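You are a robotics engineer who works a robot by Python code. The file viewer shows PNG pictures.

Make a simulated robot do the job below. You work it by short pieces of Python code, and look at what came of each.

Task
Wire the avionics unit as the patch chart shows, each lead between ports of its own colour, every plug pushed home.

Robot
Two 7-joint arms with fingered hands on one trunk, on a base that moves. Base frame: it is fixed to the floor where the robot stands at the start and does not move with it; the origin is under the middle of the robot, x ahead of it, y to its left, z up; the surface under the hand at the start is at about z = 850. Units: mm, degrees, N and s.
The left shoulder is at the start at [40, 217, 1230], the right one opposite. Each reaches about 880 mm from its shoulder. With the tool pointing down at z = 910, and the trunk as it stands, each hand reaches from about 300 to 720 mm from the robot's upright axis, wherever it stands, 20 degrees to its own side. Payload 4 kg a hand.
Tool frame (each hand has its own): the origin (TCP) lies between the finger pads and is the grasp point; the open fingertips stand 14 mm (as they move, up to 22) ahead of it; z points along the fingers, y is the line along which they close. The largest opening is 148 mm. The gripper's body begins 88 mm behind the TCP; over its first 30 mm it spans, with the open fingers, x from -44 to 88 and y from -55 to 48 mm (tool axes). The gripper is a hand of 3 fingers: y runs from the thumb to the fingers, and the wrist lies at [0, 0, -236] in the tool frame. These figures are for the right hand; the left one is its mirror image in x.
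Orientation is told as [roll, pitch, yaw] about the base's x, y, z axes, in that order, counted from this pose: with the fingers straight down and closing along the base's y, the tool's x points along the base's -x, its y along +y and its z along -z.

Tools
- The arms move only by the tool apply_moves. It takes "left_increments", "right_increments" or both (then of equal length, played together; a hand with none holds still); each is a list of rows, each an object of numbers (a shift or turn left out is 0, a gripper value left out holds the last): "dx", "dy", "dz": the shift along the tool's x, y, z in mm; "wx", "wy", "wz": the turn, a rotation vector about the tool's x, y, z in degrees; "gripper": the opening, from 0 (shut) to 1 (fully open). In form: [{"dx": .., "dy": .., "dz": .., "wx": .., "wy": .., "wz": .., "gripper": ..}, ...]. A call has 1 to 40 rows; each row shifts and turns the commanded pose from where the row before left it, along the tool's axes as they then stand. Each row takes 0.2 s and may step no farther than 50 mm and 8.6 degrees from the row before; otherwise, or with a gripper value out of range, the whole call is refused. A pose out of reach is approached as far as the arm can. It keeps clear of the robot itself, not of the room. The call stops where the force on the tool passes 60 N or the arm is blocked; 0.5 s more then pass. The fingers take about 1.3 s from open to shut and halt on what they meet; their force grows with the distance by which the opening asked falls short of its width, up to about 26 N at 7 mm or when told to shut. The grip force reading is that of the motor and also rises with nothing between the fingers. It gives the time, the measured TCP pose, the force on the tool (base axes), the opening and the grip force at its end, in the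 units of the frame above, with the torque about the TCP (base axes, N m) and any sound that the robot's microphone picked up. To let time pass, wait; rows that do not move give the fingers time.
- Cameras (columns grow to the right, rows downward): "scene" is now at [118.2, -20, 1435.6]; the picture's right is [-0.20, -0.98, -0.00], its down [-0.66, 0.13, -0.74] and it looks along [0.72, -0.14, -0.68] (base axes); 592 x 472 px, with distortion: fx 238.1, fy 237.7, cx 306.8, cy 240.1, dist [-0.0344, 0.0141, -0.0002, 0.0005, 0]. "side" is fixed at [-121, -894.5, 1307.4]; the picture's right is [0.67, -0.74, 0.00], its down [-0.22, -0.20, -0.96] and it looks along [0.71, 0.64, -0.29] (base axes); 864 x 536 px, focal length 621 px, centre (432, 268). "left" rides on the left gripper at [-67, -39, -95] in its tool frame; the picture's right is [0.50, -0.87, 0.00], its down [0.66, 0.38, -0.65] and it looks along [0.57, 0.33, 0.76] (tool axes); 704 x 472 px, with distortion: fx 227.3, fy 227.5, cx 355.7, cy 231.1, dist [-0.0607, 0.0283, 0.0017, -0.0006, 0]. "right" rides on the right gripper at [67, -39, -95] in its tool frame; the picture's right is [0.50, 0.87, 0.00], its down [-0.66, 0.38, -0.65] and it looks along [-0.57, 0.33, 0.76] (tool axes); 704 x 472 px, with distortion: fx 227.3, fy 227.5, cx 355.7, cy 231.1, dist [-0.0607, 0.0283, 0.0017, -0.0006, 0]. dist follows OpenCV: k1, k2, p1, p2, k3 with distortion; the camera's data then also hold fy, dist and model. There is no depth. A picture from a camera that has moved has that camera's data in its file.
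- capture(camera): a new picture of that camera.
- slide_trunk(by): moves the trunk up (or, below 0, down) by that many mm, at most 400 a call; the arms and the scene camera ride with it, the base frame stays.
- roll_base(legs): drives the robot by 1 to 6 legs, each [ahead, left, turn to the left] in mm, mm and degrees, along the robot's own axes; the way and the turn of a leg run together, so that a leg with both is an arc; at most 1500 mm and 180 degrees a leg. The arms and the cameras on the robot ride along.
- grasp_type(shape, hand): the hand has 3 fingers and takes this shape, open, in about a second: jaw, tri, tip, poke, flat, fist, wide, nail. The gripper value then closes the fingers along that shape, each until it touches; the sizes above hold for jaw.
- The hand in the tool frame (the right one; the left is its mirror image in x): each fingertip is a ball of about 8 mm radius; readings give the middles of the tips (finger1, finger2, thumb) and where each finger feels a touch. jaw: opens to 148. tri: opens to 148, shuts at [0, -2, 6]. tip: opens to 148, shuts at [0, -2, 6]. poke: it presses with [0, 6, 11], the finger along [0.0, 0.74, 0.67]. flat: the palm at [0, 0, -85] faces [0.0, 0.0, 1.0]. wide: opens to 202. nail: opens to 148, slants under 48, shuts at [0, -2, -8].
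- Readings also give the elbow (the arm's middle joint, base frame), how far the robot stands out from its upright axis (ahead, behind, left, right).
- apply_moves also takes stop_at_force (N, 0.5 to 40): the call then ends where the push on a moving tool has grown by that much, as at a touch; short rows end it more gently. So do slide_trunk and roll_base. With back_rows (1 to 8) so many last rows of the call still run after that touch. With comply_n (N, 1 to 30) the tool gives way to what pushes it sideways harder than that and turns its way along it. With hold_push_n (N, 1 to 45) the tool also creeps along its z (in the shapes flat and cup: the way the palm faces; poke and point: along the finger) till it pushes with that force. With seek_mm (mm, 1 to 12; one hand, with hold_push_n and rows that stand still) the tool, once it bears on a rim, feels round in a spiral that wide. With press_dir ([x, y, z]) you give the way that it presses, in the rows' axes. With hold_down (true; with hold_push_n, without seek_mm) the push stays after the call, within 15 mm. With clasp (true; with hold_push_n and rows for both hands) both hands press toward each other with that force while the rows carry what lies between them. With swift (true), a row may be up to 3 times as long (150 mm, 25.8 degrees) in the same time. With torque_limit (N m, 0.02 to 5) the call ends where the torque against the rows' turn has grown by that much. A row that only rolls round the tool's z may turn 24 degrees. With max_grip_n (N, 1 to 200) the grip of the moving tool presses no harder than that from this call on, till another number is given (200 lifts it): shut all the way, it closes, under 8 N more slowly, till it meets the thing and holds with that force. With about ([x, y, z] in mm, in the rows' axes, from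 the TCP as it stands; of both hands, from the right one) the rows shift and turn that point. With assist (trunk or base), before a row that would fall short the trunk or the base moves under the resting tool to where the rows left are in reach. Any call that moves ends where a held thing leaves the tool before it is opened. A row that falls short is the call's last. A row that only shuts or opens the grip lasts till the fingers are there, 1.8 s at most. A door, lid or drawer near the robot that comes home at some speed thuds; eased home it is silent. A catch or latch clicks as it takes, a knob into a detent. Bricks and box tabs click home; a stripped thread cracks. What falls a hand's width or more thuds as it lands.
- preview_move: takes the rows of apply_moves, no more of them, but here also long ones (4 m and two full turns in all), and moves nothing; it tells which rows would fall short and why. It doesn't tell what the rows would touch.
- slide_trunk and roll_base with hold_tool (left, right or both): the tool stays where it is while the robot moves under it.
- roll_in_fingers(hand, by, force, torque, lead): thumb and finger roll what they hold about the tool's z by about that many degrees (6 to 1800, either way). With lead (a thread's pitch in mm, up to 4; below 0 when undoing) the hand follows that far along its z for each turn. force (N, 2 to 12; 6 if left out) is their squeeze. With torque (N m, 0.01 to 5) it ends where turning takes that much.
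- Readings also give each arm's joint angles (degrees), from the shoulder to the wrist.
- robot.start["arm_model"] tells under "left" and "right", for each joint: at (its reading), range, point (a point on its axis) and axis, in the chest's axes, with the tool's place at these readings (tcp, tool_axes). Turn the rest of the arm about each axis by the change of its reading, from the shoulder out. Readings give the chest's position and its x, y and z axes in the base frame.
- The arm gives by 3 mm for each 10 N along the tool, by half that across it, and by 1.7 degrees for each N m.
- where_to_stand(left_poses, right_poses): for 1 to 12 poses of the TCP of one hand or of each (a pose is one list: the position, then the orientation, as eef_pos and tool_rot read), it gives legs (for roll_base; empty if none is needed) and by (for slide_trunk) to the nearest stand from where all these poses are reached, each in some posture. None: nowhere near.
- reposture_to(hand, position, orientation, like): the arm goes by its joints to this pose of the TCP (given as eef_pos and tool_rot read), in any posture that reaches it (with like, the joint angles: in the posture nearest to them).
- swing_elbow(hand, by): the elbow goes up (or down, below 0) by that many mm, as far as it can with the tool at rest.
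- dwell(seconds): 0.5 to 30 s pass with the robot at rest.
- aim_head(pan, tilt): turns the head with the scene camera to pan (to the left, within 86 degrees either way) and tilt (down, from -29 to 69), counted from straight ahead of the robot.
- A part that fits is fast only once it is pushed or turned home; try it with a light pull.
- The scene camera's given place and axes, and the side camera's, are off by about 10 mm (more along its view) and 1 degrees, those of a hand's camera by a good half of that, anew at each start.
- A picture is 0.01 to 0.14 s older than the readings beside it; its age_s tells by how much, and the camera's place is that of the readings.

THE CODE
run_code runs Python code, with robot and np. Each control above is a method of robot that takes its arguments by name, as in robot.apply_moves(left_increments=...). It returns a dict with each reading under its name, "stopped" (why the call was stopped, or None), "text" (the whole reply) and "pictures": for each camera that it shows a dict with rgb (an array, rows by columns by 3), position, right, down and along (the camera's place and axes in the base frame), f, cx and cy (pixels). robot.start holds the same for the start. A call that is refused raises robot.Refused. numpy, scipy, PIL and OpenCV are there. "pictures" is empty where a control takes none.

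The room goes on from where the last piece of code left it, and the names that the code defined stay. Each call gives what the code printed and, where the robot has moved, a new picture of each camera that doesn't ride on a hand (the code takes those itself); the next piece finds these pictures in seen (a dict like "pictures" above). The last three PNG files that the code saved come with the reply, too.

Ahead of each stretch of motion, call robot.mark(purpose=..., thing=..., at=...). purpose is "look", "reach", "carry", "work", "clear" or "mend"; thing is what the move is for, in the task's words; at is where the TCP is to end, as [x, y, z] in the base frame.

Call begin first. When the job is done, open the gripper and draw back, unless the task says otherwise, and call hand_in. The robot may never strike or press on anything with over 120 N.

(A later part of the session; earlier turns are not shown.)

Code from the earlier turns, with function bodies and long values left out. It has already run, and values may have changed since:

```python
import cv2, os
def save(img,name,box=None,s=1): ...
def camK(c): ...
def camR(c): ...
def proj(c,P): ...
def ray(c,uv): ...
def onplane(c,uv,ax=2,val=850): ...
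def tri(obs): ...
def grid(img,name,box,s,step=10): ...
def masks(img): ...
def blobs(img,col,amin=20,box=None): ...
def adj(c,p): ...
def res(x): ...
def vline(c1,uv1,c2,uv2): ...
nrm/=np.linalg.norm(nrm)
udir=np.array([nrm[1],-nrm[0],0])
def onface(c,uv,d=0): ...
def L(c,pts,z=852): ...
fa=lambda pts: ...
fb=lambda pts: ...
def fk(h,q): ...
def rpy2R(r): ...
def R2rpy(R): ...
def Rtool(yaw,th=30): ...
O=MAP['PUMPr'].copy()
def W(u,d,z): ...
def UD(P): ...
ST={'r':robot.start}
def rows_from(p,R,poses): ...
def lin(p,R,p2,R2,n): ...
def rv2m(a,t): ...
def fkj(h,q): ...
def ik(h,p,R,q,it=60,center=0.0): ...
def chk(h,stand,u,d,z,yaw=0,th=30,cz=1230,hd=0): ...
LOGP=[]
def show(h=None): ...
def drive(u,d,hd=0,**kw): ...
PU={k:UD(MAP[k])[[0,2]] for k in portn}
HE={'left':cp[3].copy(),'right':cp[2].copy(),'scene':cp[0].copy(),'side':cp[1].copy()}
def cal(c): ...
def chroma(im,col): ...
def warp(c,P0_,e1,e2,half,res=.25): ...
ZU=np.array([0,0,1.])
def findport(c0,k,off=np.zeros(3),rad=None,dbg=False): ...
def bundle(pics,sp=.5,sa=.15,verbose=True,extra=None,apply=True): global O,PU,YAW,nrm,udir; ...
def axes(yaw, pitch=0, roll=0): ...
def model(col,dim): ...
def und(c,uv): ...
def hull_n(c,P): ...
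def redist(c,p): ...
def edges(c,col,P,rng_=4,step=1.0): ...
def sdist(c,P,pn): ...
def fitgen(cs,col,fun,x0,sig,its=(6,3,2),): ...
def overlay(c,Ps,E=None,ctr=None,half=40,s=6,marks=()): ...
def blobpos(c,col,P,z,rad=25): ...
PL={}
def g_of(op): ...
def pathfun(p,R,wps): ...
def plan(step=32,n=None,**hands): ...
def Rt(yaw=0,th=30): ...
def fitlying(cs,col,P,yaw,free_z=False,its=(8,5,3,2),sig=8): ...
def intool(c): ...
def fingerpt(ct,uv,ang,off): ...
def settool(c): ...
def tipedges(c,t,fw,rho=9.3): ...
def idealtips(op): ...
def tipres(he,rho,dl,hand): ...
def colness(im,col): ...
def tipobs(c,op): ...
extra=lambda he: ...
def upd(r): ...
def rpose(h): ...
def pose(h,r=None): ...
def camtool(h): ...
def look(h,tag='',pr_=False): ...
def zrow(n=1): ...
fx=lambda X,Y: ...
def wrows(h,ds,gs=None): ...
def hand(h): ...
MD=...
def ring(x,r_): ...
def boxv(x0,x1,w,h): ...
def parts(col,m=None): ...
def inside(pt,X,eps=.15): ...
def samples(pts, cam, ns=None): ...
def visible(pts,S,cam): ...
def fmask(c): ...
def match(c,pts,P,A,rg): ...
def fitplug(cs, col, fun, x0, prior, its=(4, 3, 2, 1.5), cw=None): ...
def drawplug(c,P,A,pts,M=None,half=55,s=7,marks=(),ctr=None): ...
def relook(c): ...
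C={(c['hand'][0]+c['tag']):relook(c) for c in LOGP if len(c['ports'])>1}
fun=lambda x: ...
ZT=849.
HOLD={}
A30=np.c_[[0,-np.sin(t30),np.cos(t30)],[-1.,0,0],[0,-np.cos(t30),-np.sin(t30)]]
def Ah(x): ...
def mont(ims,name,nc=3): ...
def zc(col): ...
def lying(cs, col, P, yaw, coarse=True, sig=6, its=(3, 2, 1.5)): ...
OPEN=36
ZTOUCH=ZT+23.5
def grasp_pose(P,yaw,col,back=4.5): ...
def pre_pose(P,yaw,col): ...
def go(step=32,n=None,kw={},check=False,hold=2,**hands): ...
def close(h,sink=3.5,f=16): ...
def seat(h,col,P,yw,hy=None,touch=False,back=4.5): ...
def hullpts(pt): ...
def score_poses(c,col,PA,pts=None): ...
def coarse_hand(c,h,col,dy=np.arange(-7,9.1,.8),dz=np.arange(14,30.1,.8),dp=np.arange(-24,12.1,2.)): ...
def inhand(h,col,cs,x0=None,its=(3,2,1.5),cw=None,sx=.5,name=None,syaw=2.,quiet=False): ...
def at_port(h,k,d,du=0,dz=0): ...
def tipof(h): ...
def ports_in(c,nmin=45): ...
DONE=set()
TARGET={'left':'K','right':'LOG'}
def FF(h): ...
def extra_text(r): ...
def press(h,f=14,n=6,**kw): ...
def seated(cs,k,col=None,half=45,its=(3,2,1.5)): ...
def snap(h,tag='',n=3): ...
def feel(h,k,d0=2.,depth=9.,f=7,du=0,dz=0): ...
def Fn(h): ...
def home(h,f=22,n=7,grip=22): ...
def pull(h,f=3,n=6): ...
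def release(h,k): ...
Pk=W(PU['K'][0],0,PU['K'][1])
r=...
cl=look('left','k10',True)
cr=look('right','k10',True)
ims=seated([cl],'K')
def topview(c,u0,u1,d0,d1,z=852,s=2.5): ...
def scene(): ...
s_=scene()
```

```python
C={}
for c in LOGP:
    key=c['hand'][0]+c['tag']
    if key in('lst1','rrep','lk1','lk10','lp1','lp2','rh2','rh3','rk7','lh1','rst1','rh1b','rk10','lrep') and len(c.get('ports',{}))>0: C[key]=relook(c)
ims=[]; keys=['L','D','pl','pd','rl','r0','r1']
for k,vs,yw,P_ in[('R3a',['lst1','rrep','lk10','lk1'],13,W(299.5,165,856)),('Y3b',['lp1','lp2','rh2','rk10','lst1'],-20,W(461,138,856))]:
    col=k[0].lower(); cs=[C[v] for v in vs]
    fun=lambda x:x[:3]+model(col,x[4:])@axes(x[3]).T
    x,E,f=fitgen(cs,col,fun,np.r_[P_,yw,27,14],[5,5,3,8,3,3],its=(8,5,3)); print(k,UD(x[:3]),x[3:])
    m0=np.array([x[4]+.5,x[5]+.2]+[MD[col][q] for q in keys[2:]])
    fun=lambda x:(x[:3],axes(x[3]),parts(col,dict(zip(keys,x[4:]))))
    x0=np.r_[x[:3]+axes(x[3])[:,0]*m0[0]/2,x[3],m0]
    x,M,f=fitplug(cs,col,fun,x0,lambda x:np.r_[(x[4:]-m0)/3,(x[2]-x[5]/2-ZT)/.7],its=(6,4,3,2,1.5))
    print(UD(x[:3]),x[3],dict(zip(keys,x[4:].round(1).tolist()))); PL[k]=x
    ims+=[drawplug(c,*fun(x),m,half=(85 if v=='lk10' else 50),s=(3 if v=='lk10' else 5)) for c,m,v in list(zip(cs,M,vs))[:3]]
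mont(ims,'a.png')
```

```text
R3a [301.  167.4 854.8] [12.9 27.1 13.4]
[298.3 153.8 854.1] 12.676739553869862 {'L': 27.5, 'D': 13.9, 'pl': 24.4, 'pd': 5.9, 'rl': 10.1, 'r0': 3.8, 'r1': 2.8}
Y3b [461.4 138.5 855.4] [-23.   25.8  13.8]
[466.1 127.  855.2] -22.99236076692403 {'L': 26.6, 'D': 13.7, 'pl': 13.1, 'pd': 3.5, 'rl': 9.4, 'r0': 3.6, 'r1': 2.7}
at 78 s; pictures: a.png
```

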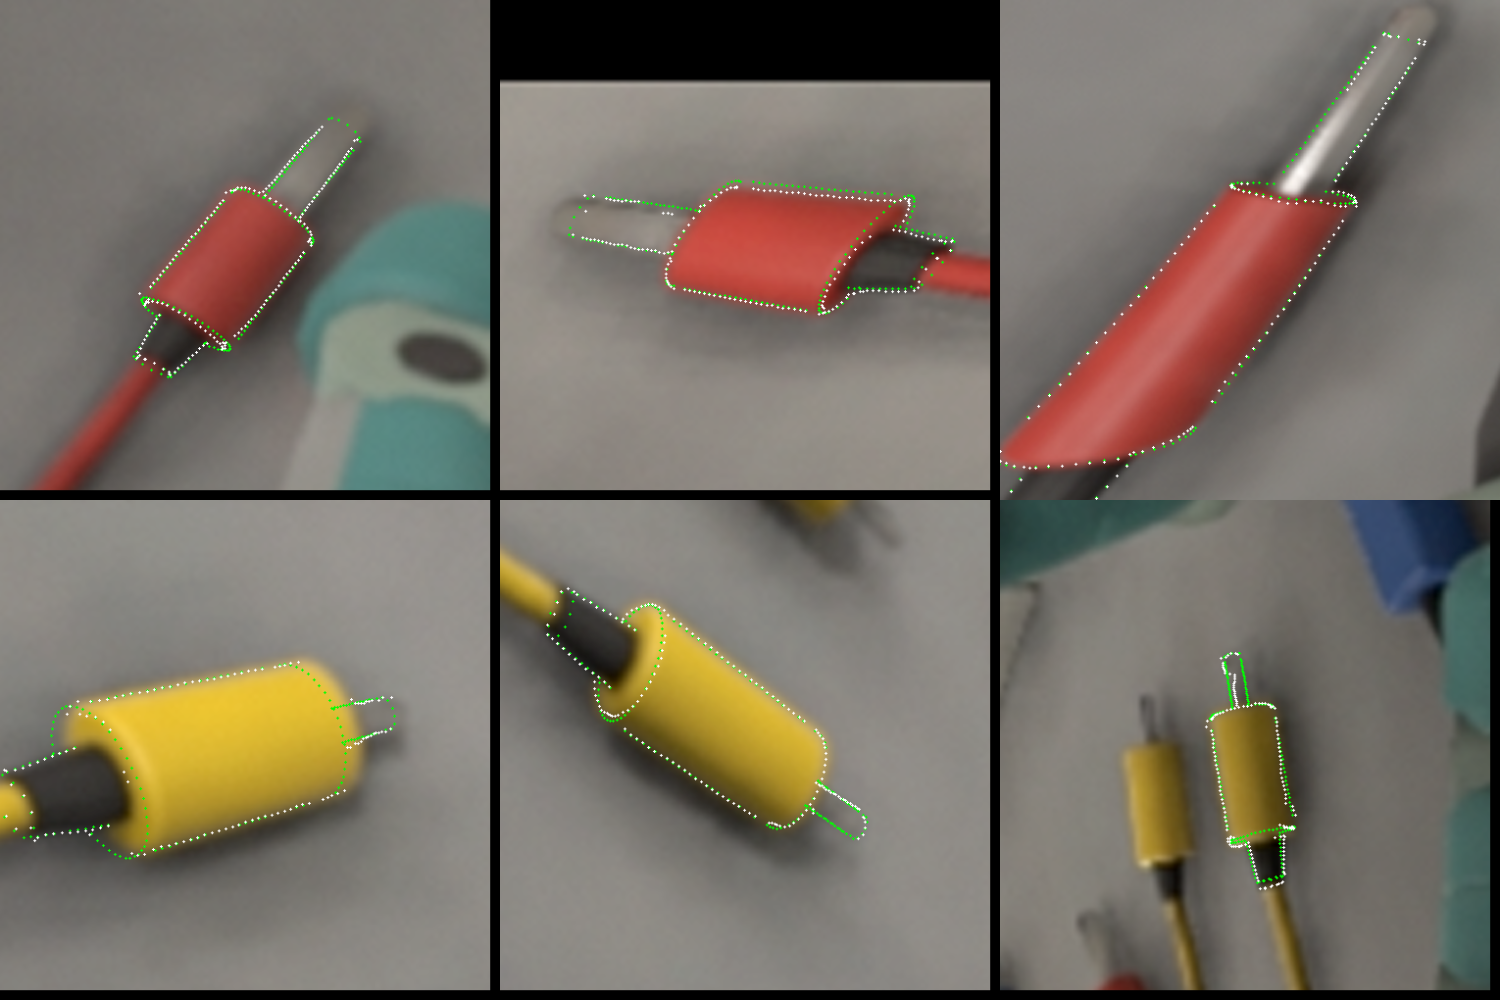

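```python
MD['r'].update(L=27.3,D=14.,pl=27.5,pd=6.,rl=10.,r0=3.7,r1=2.7); MD['y'].update(L=26.8,D=14.,pl=13.5,pd=3.5,rl=9.7,r0=3.6,r1=2.7); ZT=848.5
P,yw,_=lying([C['rh2'],C['rst1']],'r',W(359,149,855),14)
robot.mark(purpose='reach',thing='red lead plug',at=list(P))
r=drive(305,722,0,hold_tool='both'); show()
pp,R=pre_pose(P,yw,'r'); p0,R0=pose('left'); p1,R1=pose('right')
r=go(left=dict(wp=[(W(310,105,965),Rt(0,26)),(W(195,170,960),Rt(0))]),right=dict(wp=[(W(545,110,1040),Rt(3,27)),(W(420,205,965),R),(pp,R)]),step=32,check=True)
cr=look('right','r1',True); cl=look('left','r1',True); show()
P,yw,ims=lying([cr],'r',P,yw); mont(ims+[cr['rgb']],'a.png')
```

```text
lying r [361.2 150.6 855.5] 15.4 n [176, 131]
base [307.  719.8   0. ] -0.31401844597495643
left udz [345.9  61.5 934.7] rot [-8.1  0.4  1.4] F [0.2, -0.2, 0.2] open 35.9 gf 0.1 q [ 68.   6. -98.  86.  28. -97. -52.] elb [  82.  340. 1089.]
right udz [ 574.8   56.1 1029.2] rot [-6.1  0.2 -2.1] F [0.4, -0.4, -1.2] open 35.5 gf 0.1 q [ 69.  51. -81. 111.  31. -74. -80.] elb [ 786.  444. 1148.]
right ports ['PUMPr', 'FANr', 'A', 'B', 'C', 'FANy', 'BATy', 'D', 'E', 'F', 'H'] vis-read [ 1.7 -0.1 -1.7] maxres 0.11911525870598894
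left ports ['A', 'B', 'C', 'BATy', 'D', 'E', 'F', 'G'] vis-read [-1.9 -0.1 -0.3] maxres 0.2790860960638213
left udz [189.9 169.9 959.2] rot [-0.4  0.4 -0.1] F [0.0, 0.3, -0.2] open 35.9 gf 0.1 q [  65.   34.  -93.  126.   40. -112.  -50.] elb [ -91.  388. 1097.]
right udz [368.8 180.8 886.9] rot [ 0.   0.1 15.5] F [-0.1, -0.1, 0.3] open 35.5 gf 0.0 q [ 54.  33. -91. 118.  19. -86. -72.] elb [ 697.  423. 1042.]
lying r [360.4 150.8 855.5] 16.5 n [155]
at 87 s; pictures: scene, side, a.png
```

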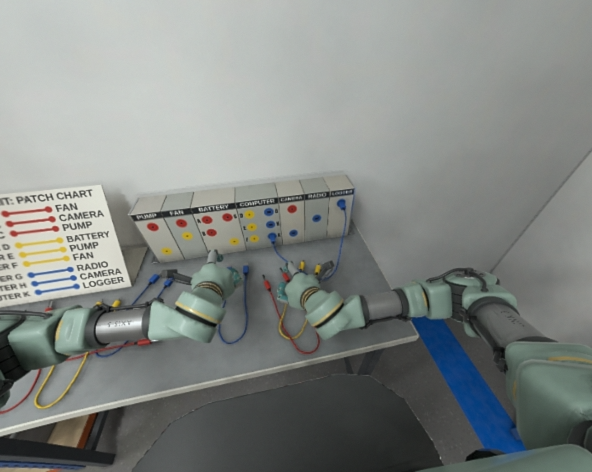

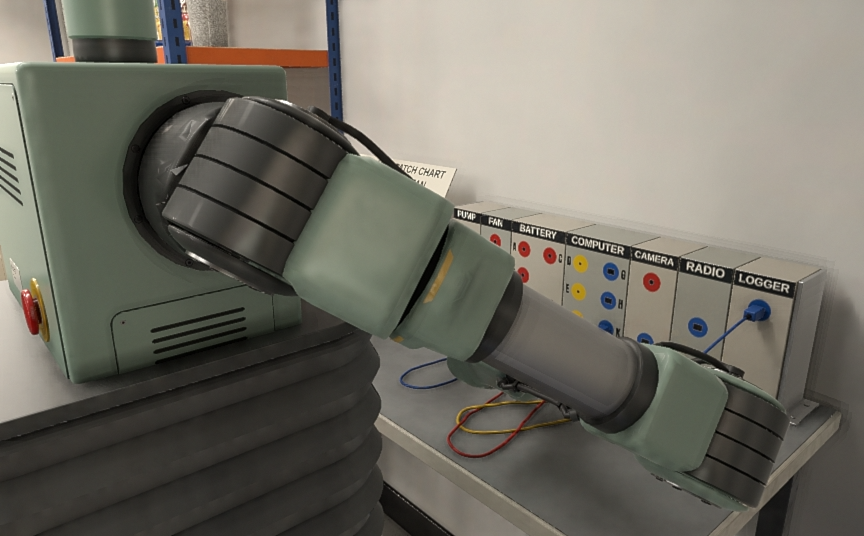

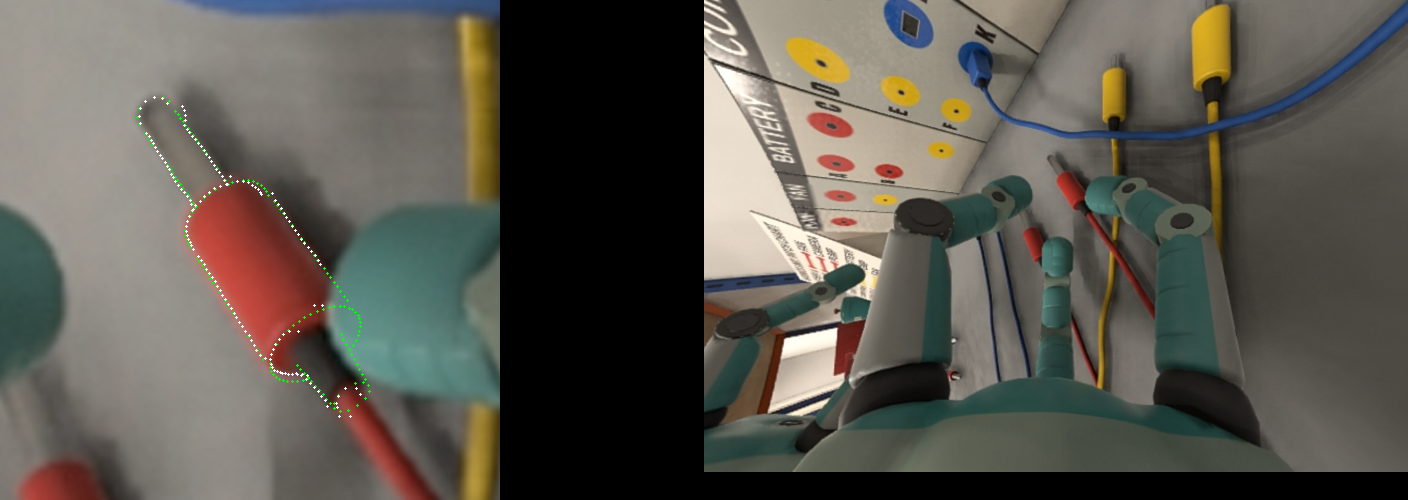

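```python
def seat(h,col,P,yw,hy=None,back=5.5):
    p,R=grasp_pose(P,yw if hy is None else hy,col,back)
    r=go(**{h:dict(wp=[(p-ZU*1.3,R)])},step=12,hold=2)
    c=look(h,'seat'); P2,yw2,ims=lying([c],col,P,yw,coarse=False); pp,RR=pose(h)
    off=axes(yw2).T@(P2-(pp+RR@[0,8,6.])); tch=ST['r'].get(h+'_touch')
    print('seat: plug from pinch',off,'z',pp[2].round(1),'touch',tch,'F',ST['r'][h+'_wrist_force'])
    ok=abs(off[0]-back)<2.5 and abs(off[1])<2.8 and pp[2]<ZTOUCH+1 and np.linalg.norm(ST['r'][h+'_wrist_force'])<8
    return ok,ims
def close(h,f=16):
    sink=float(np.clip(pose(h)[0][2]-(ZTOUCH-5.3),2,6))
    r=upd(robot.apply_moves(**{h+'_increments':wrows(h,[-ZU*sink*.55,-ZU*sink*.45,0*ZU,0*ZU],[0,None,None,None])},max_grip_n=7))
    hand(h)
    r=upd(robot.apply_moves(**{h+'_increments':wrows(h,[0*ZU]*3,[0,None,None])},max_grip_n=f)); hand(h)
    t=r.get(h+'_touch'); return bool(t) and t[0] is not None and t[1] is not None
def hand(h):
    r=ST['r']; print(' tips',r[h+'_fingertips'],'touch',r.get(h+'_touch'),'gf',r[h+'_finger_force'],'F',r[h+'_wrist_force'],r.get('heard') or '')
def grab(h,col,P,yw,hy=None,back=5.5):
    ok,ims=seat(h,col,P,yw,hy,back); HOLD.pop(h,None)
    if ok:
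        ok=close(h); c=look(h,'held'); ims+=inhand(h,col,[c])
    print('grab ok',ok); return ok,ims
ok,ims=grab('right','r',P,yw); mont(ims,'a.png')
```

```text
lying r [359.9 150.6 855.5] 15.9 n [188]
seat: plug from pinch [ 6.3  2.  -7.7] z 873.1 touch None F [0.1, 0.1, 0.9]
 tips [[13.5, 5.4, 5.4], [-13.8, 6.7, 7.7], [-0.3, -5.5, 7.0]] touch [[7.1, 6.8, 7.1], [-7.6, 8.8, 7.1], [-0.4, -0.3, 10.0]] gf 2.1 F [0.8, -0.5, 0.8] 
 tips [[11.1, 2.6, 5.5], [-9.3, 3.2, 5.0], [-0.5, -1.6, 3.8]] touch [[7.0, 4.8, 10.2], [-5.5, 3.5, 10.1], [-0.4, 1.0, 6.0]] gf 15.9 F [0.2, -0.5, 3.3] 
right in tool [-0.6  1.3 24.6 -1.1  0.8 -0. ] n [118] | tip udz [350.1 110.7 855.8] ypr [15.1  1.   0.1]
grab ok True
at 91 s; pictures: scene, side, a.png
```

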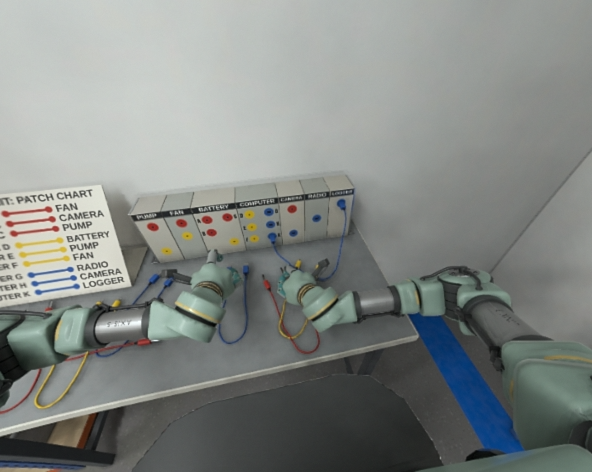

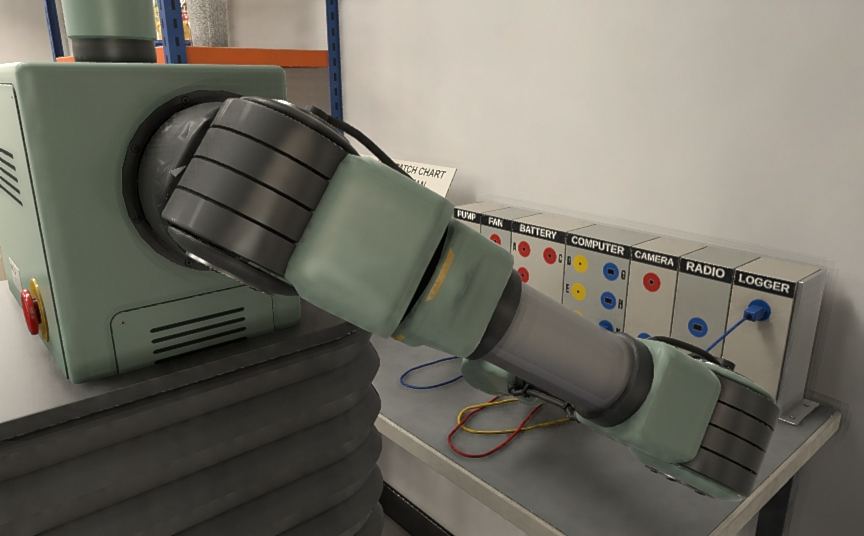

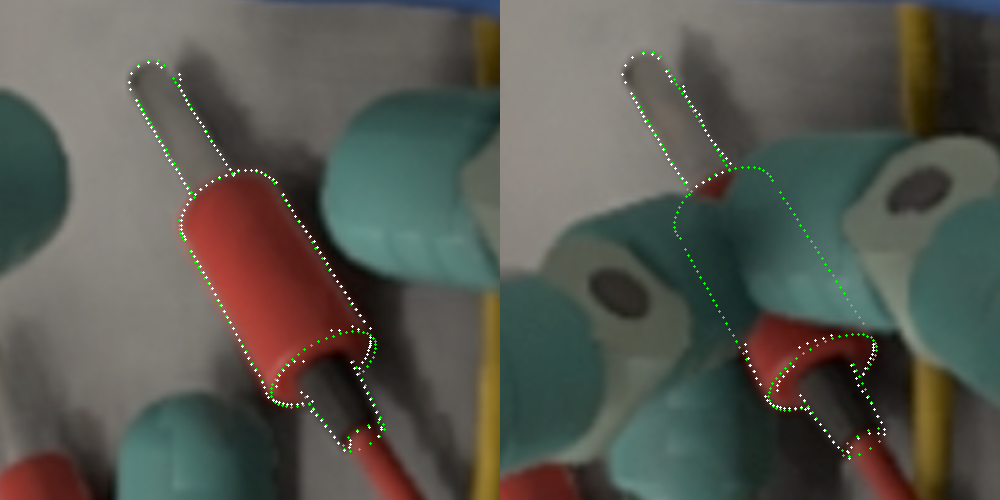

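```python
robot.mark(purpose='mend',thing='red lead plug',at=list(pose('right')[0]))
r=upd(robot.apply_moves(right_increments=wrows('right',[0*ZU,0*ZU,-ZU*1.5,0*ZU,0*ZU],[g_of(26),None,None,None,None]),max_grip_n=6)); hand('right')
cr=look('right','r2'); print(UD(pose('right')[0])); P,yw,ims=lying([cr],'r',P,yw,coarse=False)
r=upd(robot.apply_moves(right_increments=wrows('right',[0*ZU]*5,[0,None,None,None,None]),max_grip_n=6)); hand('right')
r=upd(robot.dwell(seconds=.6)); hand('right')
cr=look('right','r3'); print(UD(pose('right')[0])); ims+=inhand('right','r',[cr]); mont(ims,'a.png')
```

```text
tips [[18.8, 9.8, 6.3], [-18.3, 9.8, 6.3], [-0.6, -21.0, 6.1]] touch [[33.1, 26.4, -5.5], [-21.4, 16.6, 11.1], None] gf 0.2 F [-0.4, 1.8, 7.1] 
[362.5 157.2 869.7]
lying r [360.9 150.9 855.5] 16.2 n [165]
 tips [[10.8, 2.3, 5.0], [-11.3, 4.6, 4.9], [0.0, -4.5, 5.3]] touch [[6.6, 5.3, 7.4], [-6.3, 4.6, 7.1], [0.0, 0.2, 7.8]] gf 5.4 F [0.7, -0.1, 4.4] 
 tips [[10.8, 2.3, 5.0], [-10.3, 2.9, 4.9], [0.0, -4.5, 5.3]] touch [[6.3, 4.1, 7.1], [-5.8, 4.7, 6.8], [-1.3, 0.6, 8.3]] gf 6.4 F [1.2, -0.2, 4.4] 
[363.6 157.2 867.4]
right in tool [-0.9 -0.1 24.  -0.5  0.4 -0. ] n [122] | tip udz [349.4 111.  855.9] ypr [15.7  0.7  0.1]
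at 95 s; pictures: scene, side, a.png
```

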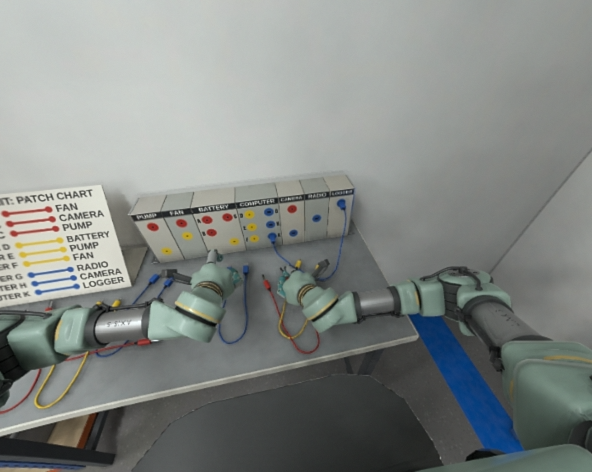

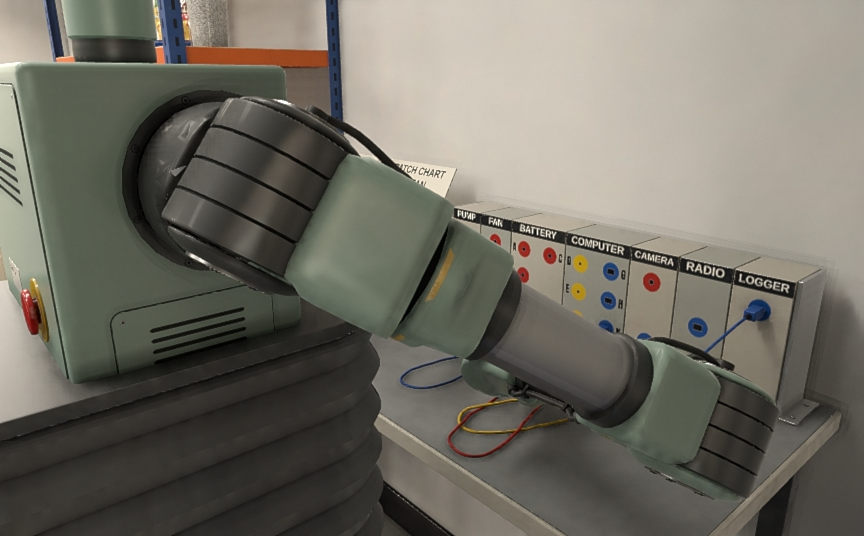

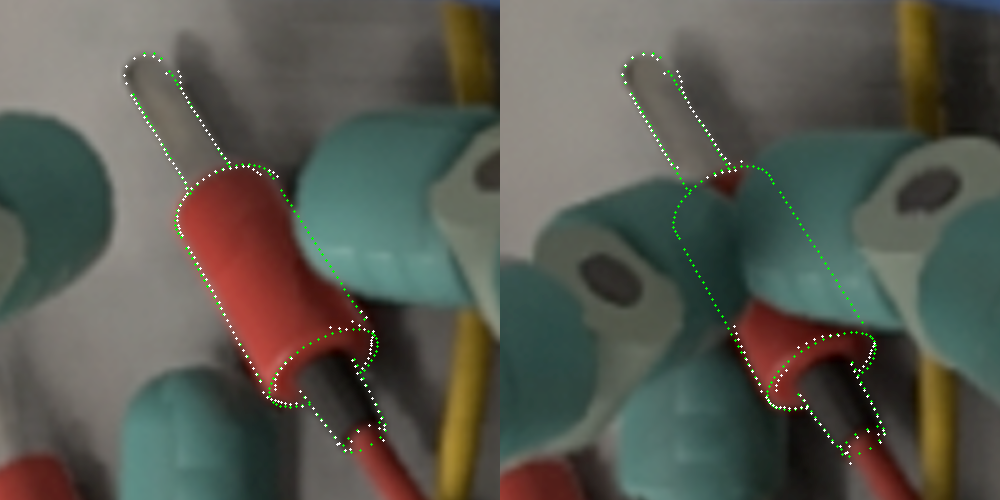

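```python
OPEN=28; TH=40; ZTV=849.3
def grasp_pose(P,yaw,col,back=5.5,th=None):
    th=th or TH; R=Rt(yaw,th); G=P-axes(yaw)[:,0]*back; p=G-R@np.array([0,8,6.]); t=np.radians(th)
    p[2]=ZTV+8.8+8*np.cos(t)+6*np.sin(t)-.5
    return p,R
def setA(th):
    global A30
    t=np.radians(th); A30=np.c_[[0,-np.sin(t),np.cos(t)],[-1.,0,0],[0,-np.cos(t),-np.sin(t)]]
setA(TH)
p,R=grasp_pose(P,yw,'r'); p0,R0=pose('right')
rows=rows_from(p0,R0,[(p0+ZU*1,R0,g_of(OPEN))]+lin(p0+ZU*1,R0,p+ZU*3,R,3)+[(p+ZU*1,R),(p,R),(p,R),(p,R)])
r=upd(robot.apply_moves(right_increments=rows,max_grip_n=6)); hand('right')
cr=look('right','r4'); print(UD(pose('right')[0]),UD(p)); P,yw,ims=lying([cr],'r',P,yw,coarse=False)
pp,RR=pose('right'); print(axes(yw).T@(P-(pp+RR@[0,8,6.])))
r=upd(robot.apply_moves(right_increments=wrows('right',[0*ZU]*4,[g_of(5),None,None,None]),max_grip_n=6)); hand('right'); print(r['right_opening'])
cr=look('right','r5'); print(UD(pose('right')[0])); HOLD.pop('right'); ims+=inhand('right','r',[cr]); mont(ims,'a.png')
```

```text
tips [[19.7, 10.4, 6.6], [-18.7, 9.5, 6.1], [0.2, -22.2, 5.8]] touch [[22.4, 17.5, 10.5], [-22.3, 17.9, 11.3], None] gf 0.2 F [0.2, 0.0, 10.0] 
[361.5 155.8 869.4] [362.3 155.7 867.6]
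lying r [360.8 151.1 855.5] 16.6 n [181]
[ 5.2 -0.6 -3.9]
 tips [[12.8, 4.6, 5.3], [-12.2, 3.8, 5.5], [0.3, -9.2, 4.3]] touch [[7.5, 4.7, 5.9], [-6.0, 5.1, 7.1], [1.3, -3.9, 8.8]] gf 6.7 F [-0.8, -0.4, 3.0] 
8.6
[362.7 156.1 865.5]
right in tool [-0.8 -4.6 22.  -1.5  1.5 -0. ] n [129] | tip udz [349.4 110.7 855.5] ypr [14.7  1.4 -0.1]
at 99 s; pictures: scene, side, a.png
```

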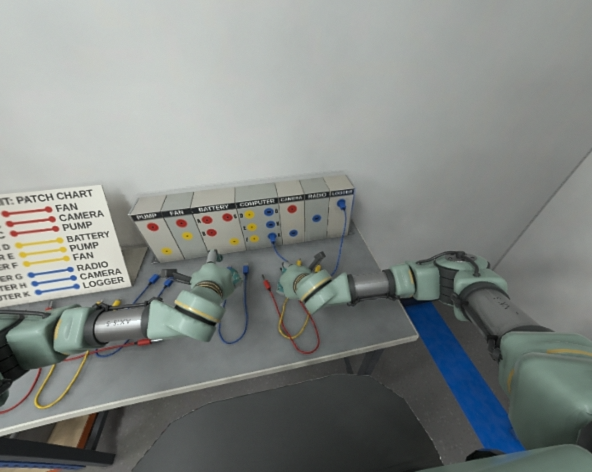

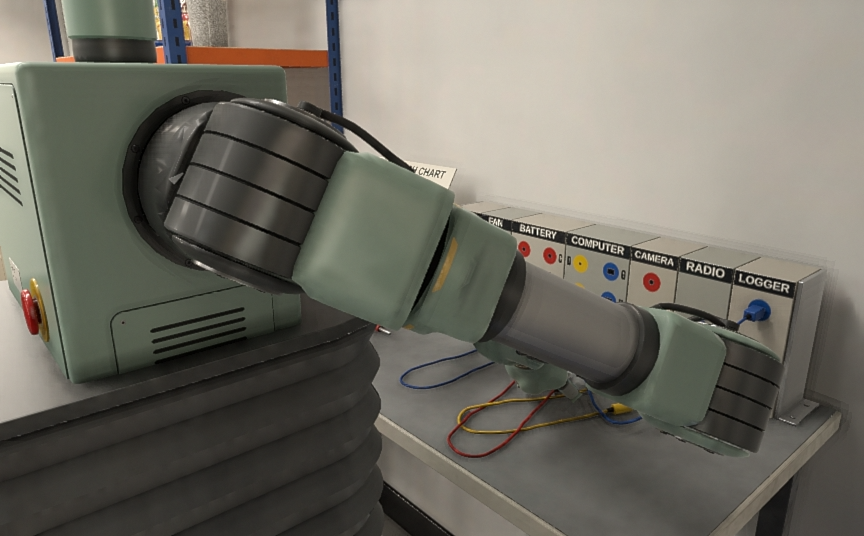

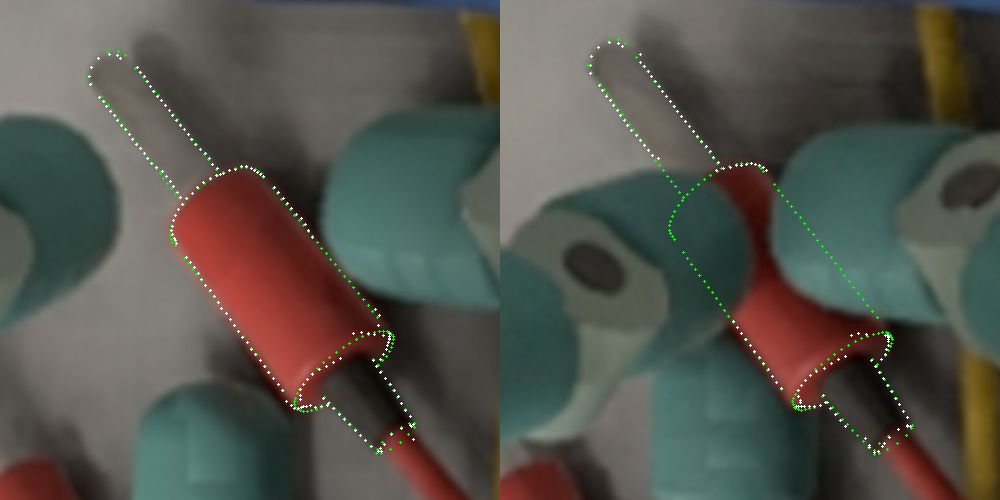

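```python
robot.mark(purpose='carry',thing='red lead plug to CAMERA',at=list(W(470,210,935)))
r=upd(robot.apply_moves(right_increments=wrows('right',[ZU*1,ZU*3,ZU*5,ZU*6,0*ZU,0*ZU],[g_of(5)]+[None]*5),max_grip_n=3)); hand('right'); print(r['right_opening'])
cr=look('right','r6'); print(UD(pose('right')[0])); ims=inhand('right','r',[cr],its=(5,3,2,1.5)); mont(ims,'a.png')
```

```text
tips [[14.0, 5.1, 6.6], [-12.2, 4.9, 5.5], [0.3, -9.2, 4.3]] touch [[7.1, 4.7, 6.4], [-6.0, 5.3, 7.3], [1.0, -2.8, 9.5]] gf 3.2 F [-0.6, -1.0, -0.3] 
7.9
[362.4 155.2 881.1]
right in tool [-1.1 -3.1 23.  -0.4 -3.5 -0. ] n [125] | tip udz [348.4 110.3 866.9] ypr [15.8 -3.6  0. ]
at 100 s; pictures: scene, side, a.png
```

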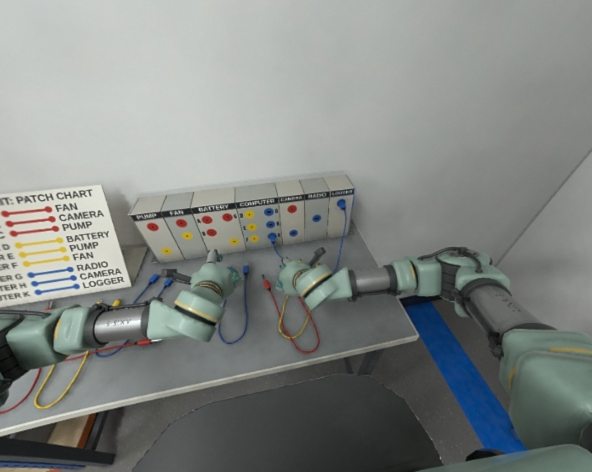

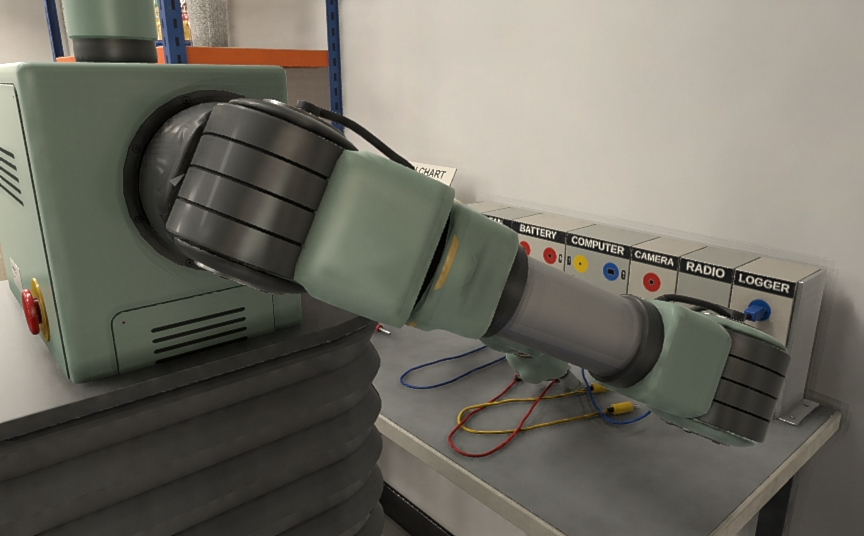

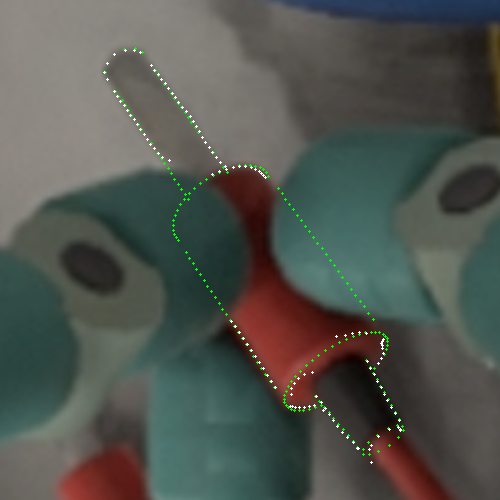

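```python
def pre_pose(P,yaw,col):
    p,R=grasp_pose(P,yaw,col); return p-R[:,2]*27+ZU*4,R
P=W(301,167,855.5); yw=13; pp,R=pre_pose(P,yw,'r'); p1,R1=pose('right')
robot.mark(purpose='reach',thing='other plug of the red lead',at=list(P))
r=go(right=dict(wp=[(W(385,170,915),R1),(W(470,215,935),R1)]),left=dict(wp=[(W(235,190,945),Rt(6,35)),(pp,R)],op=OPEN),step=24)
hand('right')
cl=look('left','r7',True); cr=look('right','r7'); show()
P,yw,ims=lying([cl],'r',P,yw); ims+=inhand('right','r',[cr],its=(5,3,2,1.5)); mont(ims+[cl['rgb']],'a.png')
```

```text
STOPPED: stopped in row 4 (right hand): the held thing left the tool; the commanded pose is now the measured one
 tips [[8.8, 3.3, 4.0], [-6.7, 3.8, 3.9], [0.4, -8.4, 4.0]] touch None gf 3.4 F [-0.4, 0.8, 0.4] 
left ports ['B', 'C', 'CAMr', 'BATy', 'D', 'E', 'F', 'G', 'H'] vis-read [-1.1  0.7  0.6] maxres 0.3722587834816977
left udz [209.2 181.7 953.7] rot [2.  0.1 2.5] F [-0.8, 0.3, 0.3] open 23.0 gf 15.0 q [  63.   29.  -90.  126.   48. -123.  -46.] elb [ -61.  383. 1077.]
right udz [372.8 160.  899.6] rot [10.2 -0.1 16.3] F [-0.4, 0.8, 0.4] open 8.0 gf 3.4 q [ 63.  32. -91. 116.  39. -84. -78.] elb [ 695.  392. 1084.]
lying r [299.5 166.4 855.5] 14.1 n [129]
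right in tool [-0.4  1.4 25.9 -0.6 -2.3 -0. ] n [22] | tip udz [359.7 115.6 880.7] ypr [15.7 -2.4  0.1]
at 101 s; pictures: scene, side, a.png
```

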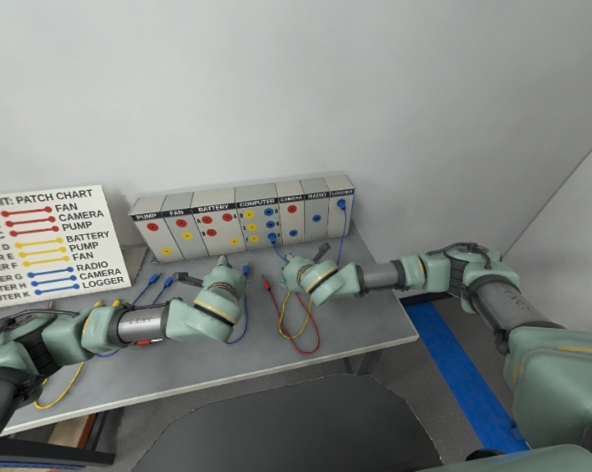

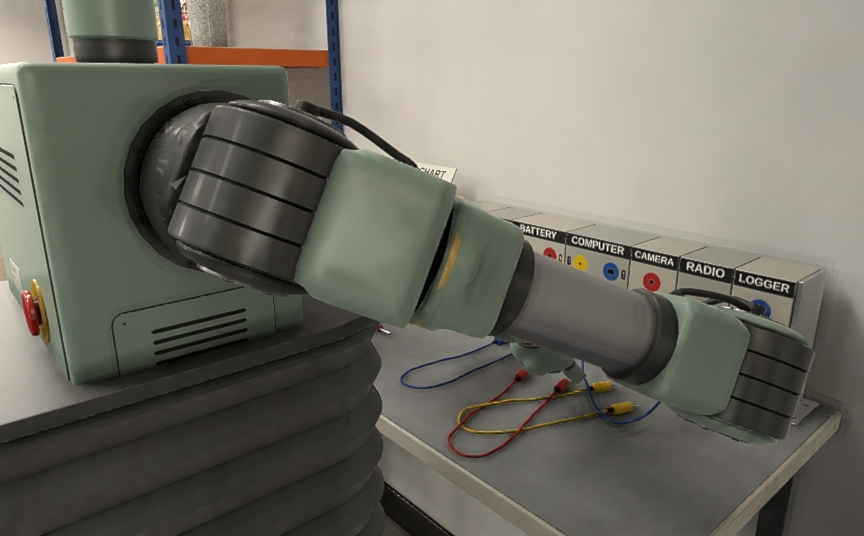

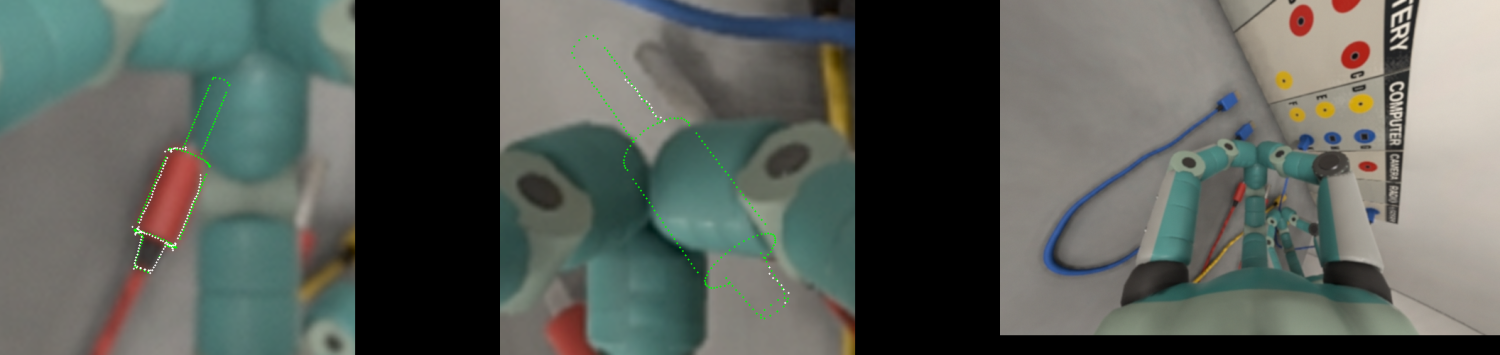

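```python
HOLD.pop('right',None); Pa,ywa=P.copy(),yw
P=W(361,151,855.5); yw=16; pp,R=pre_pose(P,yw,'r')
robot.mark(purpose='mend',thing='red lead plug',at=list(P))
p0,R0=pose('left')
r=go(right=dict(wp=[(pp,R)],op=OPEN),left=dict(wp=[(p0,R0)],op=OPEN),n=3,hold=3,kw=dict(max_grip_n=3)); hand('right'); hand('left')
cr=look('right','r8'); P,yw,ims=lying([cr],'r',P,yw); mont(ims,'a.png')
```

```text
tips [[19.0, 11.0, 5.5], [-19.4, 11.4, 6.6], [-0.2, -23.0, 6.1]] touch None gf 0.1 F [-0.3, -0.5, -0.1] 
 tips [[-18.3, 10.8, 5.9], [18.9, 10.6, 5.5], [-0.4, -21.7, 6.1]] touch None gf 0.0 F [-0.5, 0.7, -0.5] 
lying r [365.3 151.6 855.5] 14.4 n [131]
at 103 s; pictures: scene, side, a.png
```

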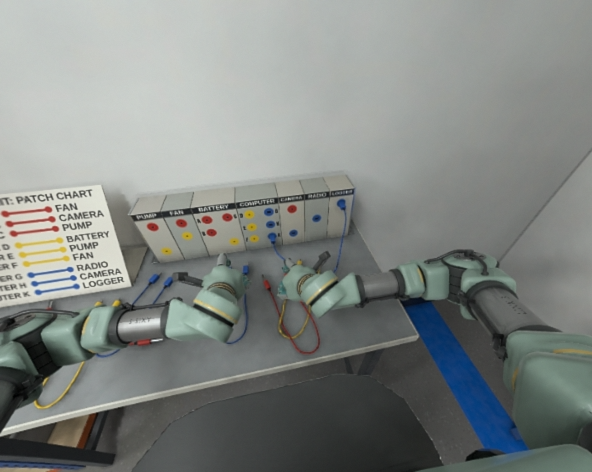

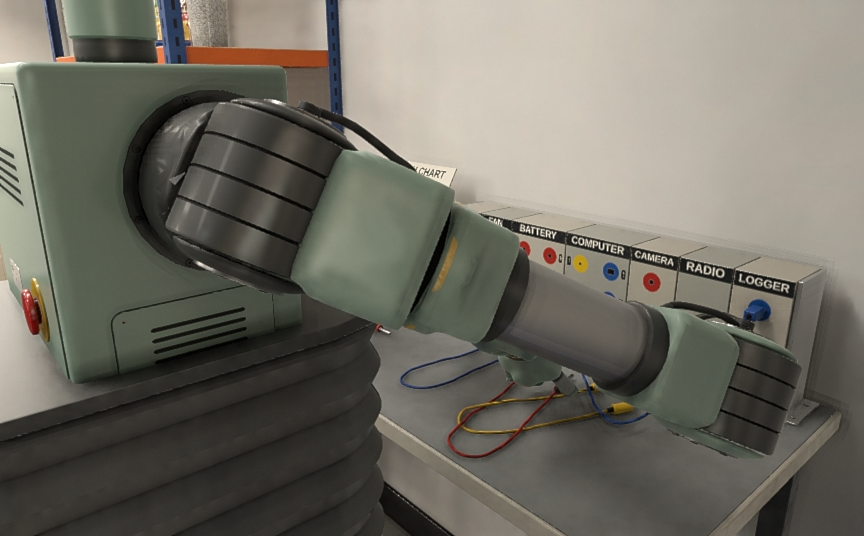

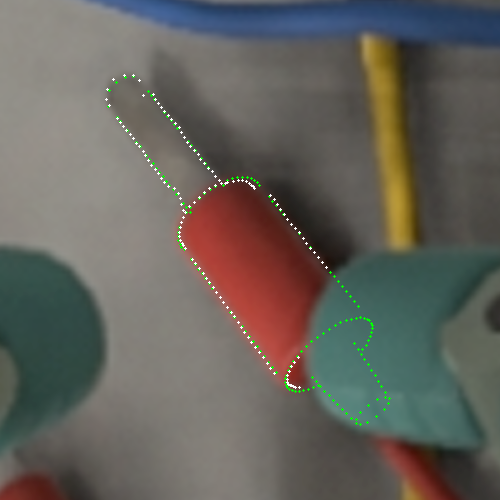

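```python
def seat(h,col,P,yw,hy=None,back=4.5,press=2.5):
    p,R=grasp_pose(P,yw if hy is None else hy,col,back); p0,R0=pose(h)
    ps=lin(p0,R0,p+ZU*7,R,3)+[(p+ZU*2,R),(p-ZU*press,R)]+[(p-ZU*press,R)]*2
    r=upd(robot.apply_moves(**{h+'_increments':rows_from(p0,R0,ps)}))
    if 'short' in r['text']: print(extra_text(r))
    c=look(h,'seat'); P2,yw2,ims=lying([c],col,P,yw,coarse=False); pp,RR=pose(h)
    off=axes(yw2).T@(P2-(pp+RR@[0,8,6.])); tch=r.get(h+'_touch')
    print('seat: plug from pinch',off,'z',pp[2].round(1),'touch',tch,'F',r[h+'_wrist_force'])
    ok=abs(off[0]-back)<2.8 and abs(off[1])<2.8 and 4<r[h+'_wrist_force'][2]<20
    return ok,ims
def pinch(h,op=10):
    r=upd(robot.apply_moves(**{h+'_increments':wrows(h,[0*ZU]*4,[g_of(op),None,None,None])},max_grip_n=3)); hand(h)
    t=r.get(h+'_touch'); return bool(t) and t[0] is not None and t[1] is not None
def alpha(h):
    H=HOLD[h]; t=np.array(ST['r'][h+'_fingertips']); m=(t[0]+t[1])/2; v=H['A'].T@(m-H['P']); vt=H['A'].T@(t[2]-H['P'])
    print(' tips from plug front (along, side, up)',v,'thumb',vt,'gap',abs(t[0,0]-t[1,0]).round(1))
ok,ims=seat('right','r',P,yw)
if ok and pinch('right'):
    cr=look('right','r9'); ims+=inhand('right','r',[cr]); alpha('right')
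    robot.mark(purpose='carry',thing='red lead plug to CAMERA',at=list(W(470,215,935)))
    r=upd(robot.apply_moves(right_increments=wrows('right',[ZU*2,ZU*4,ZU*5,ZU*4,0*ZU,0*ZU]))); hand('right')
    cr=look('right','r10'); ims+=inhand('right','r',[cr],its=(5,3,2,1.5)); alpha('right')
mont(ims,'a.png')
```

```text
lying r [365.1 151.5 855.5] 13.6 n [169]
seat: plug from pinch [ 4.7  0.1 -4.4] z 869.9 touch [None, [-22.5, 17.7, 11.1], None] F [-1.6, -1.1, 7.2]
 tips [[12.9, 4.0, 6.3], [-13.1, 6.3, 5.9], [0.2, -12.0, 4.4]] touch [[7.2, 6.3, 7.8], [-6.1, 6.9, 7.6], None] gf 0.0 F [-0.2, -0.9, 3.7] 
right in tool [-1.4 -2.3 22.   0.9  2.  -0. ] n [126] | tip udz [352.6 111.4 856.4] ypr [15.1  2.2 -0.2]
 tips from plug front (along, side, up) [-16.8  -1.    5.1] thumb [-6.6 -1.5 18.9] gap 26.0
 tips [[10.3, 6.9, 6.3], [-10.5, 6.0, 6.0], [0.0, -12.5, 5.6]] touch None gf 0.0 F [-0.1, 0.4, 0.0] 
right in tool [-0.9 -1.9 18.9  0.7  5.2  0. ] n [32] | tip udz [353.2 113.5 873.1] ypr [14.8  5.4 -0.1]
 tips from plug front (along, side, up) [-14.9  -0.6   3.2] thumb [-1.9 -0.9 16.9] gap 20.8
at 109 s; pictures: scene, side, a.png
```

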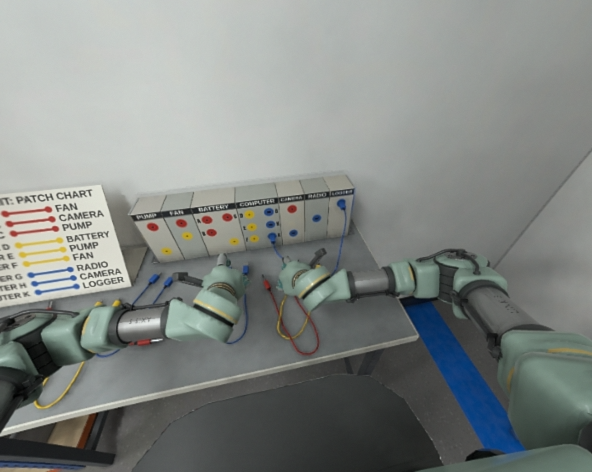

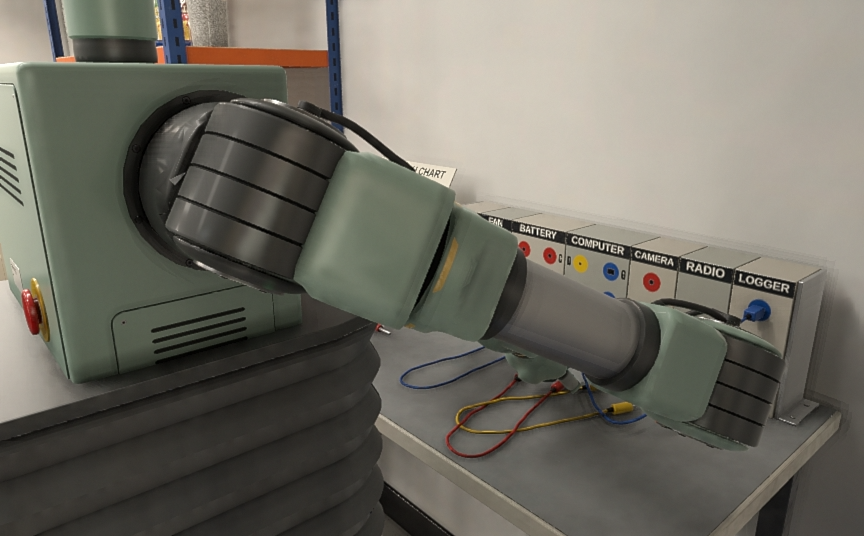

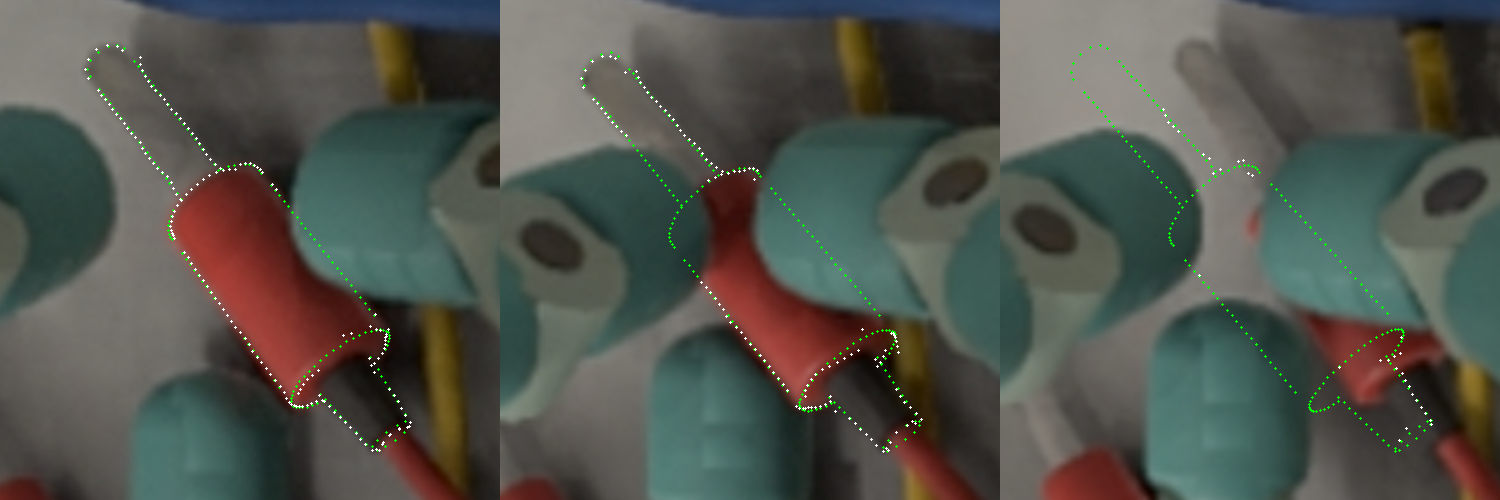

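```python
HOLD.pop('right',None)
P,yw,ims=lying([cr],'r',P,yw)
cs=[relook(c) for c in LOGP if c['tag'] in('r8',) and c['hand']=='right']
mont([topview(cs[0],320,430,100,220,z=851,s=5),topview(cr,320,430,100,220,z=851,s=5)]+ims,'a.png')
```

```text
lying r [362.3 153.2 855.5] 8.9 n [117]
at 109 s; pictures: a.png
```

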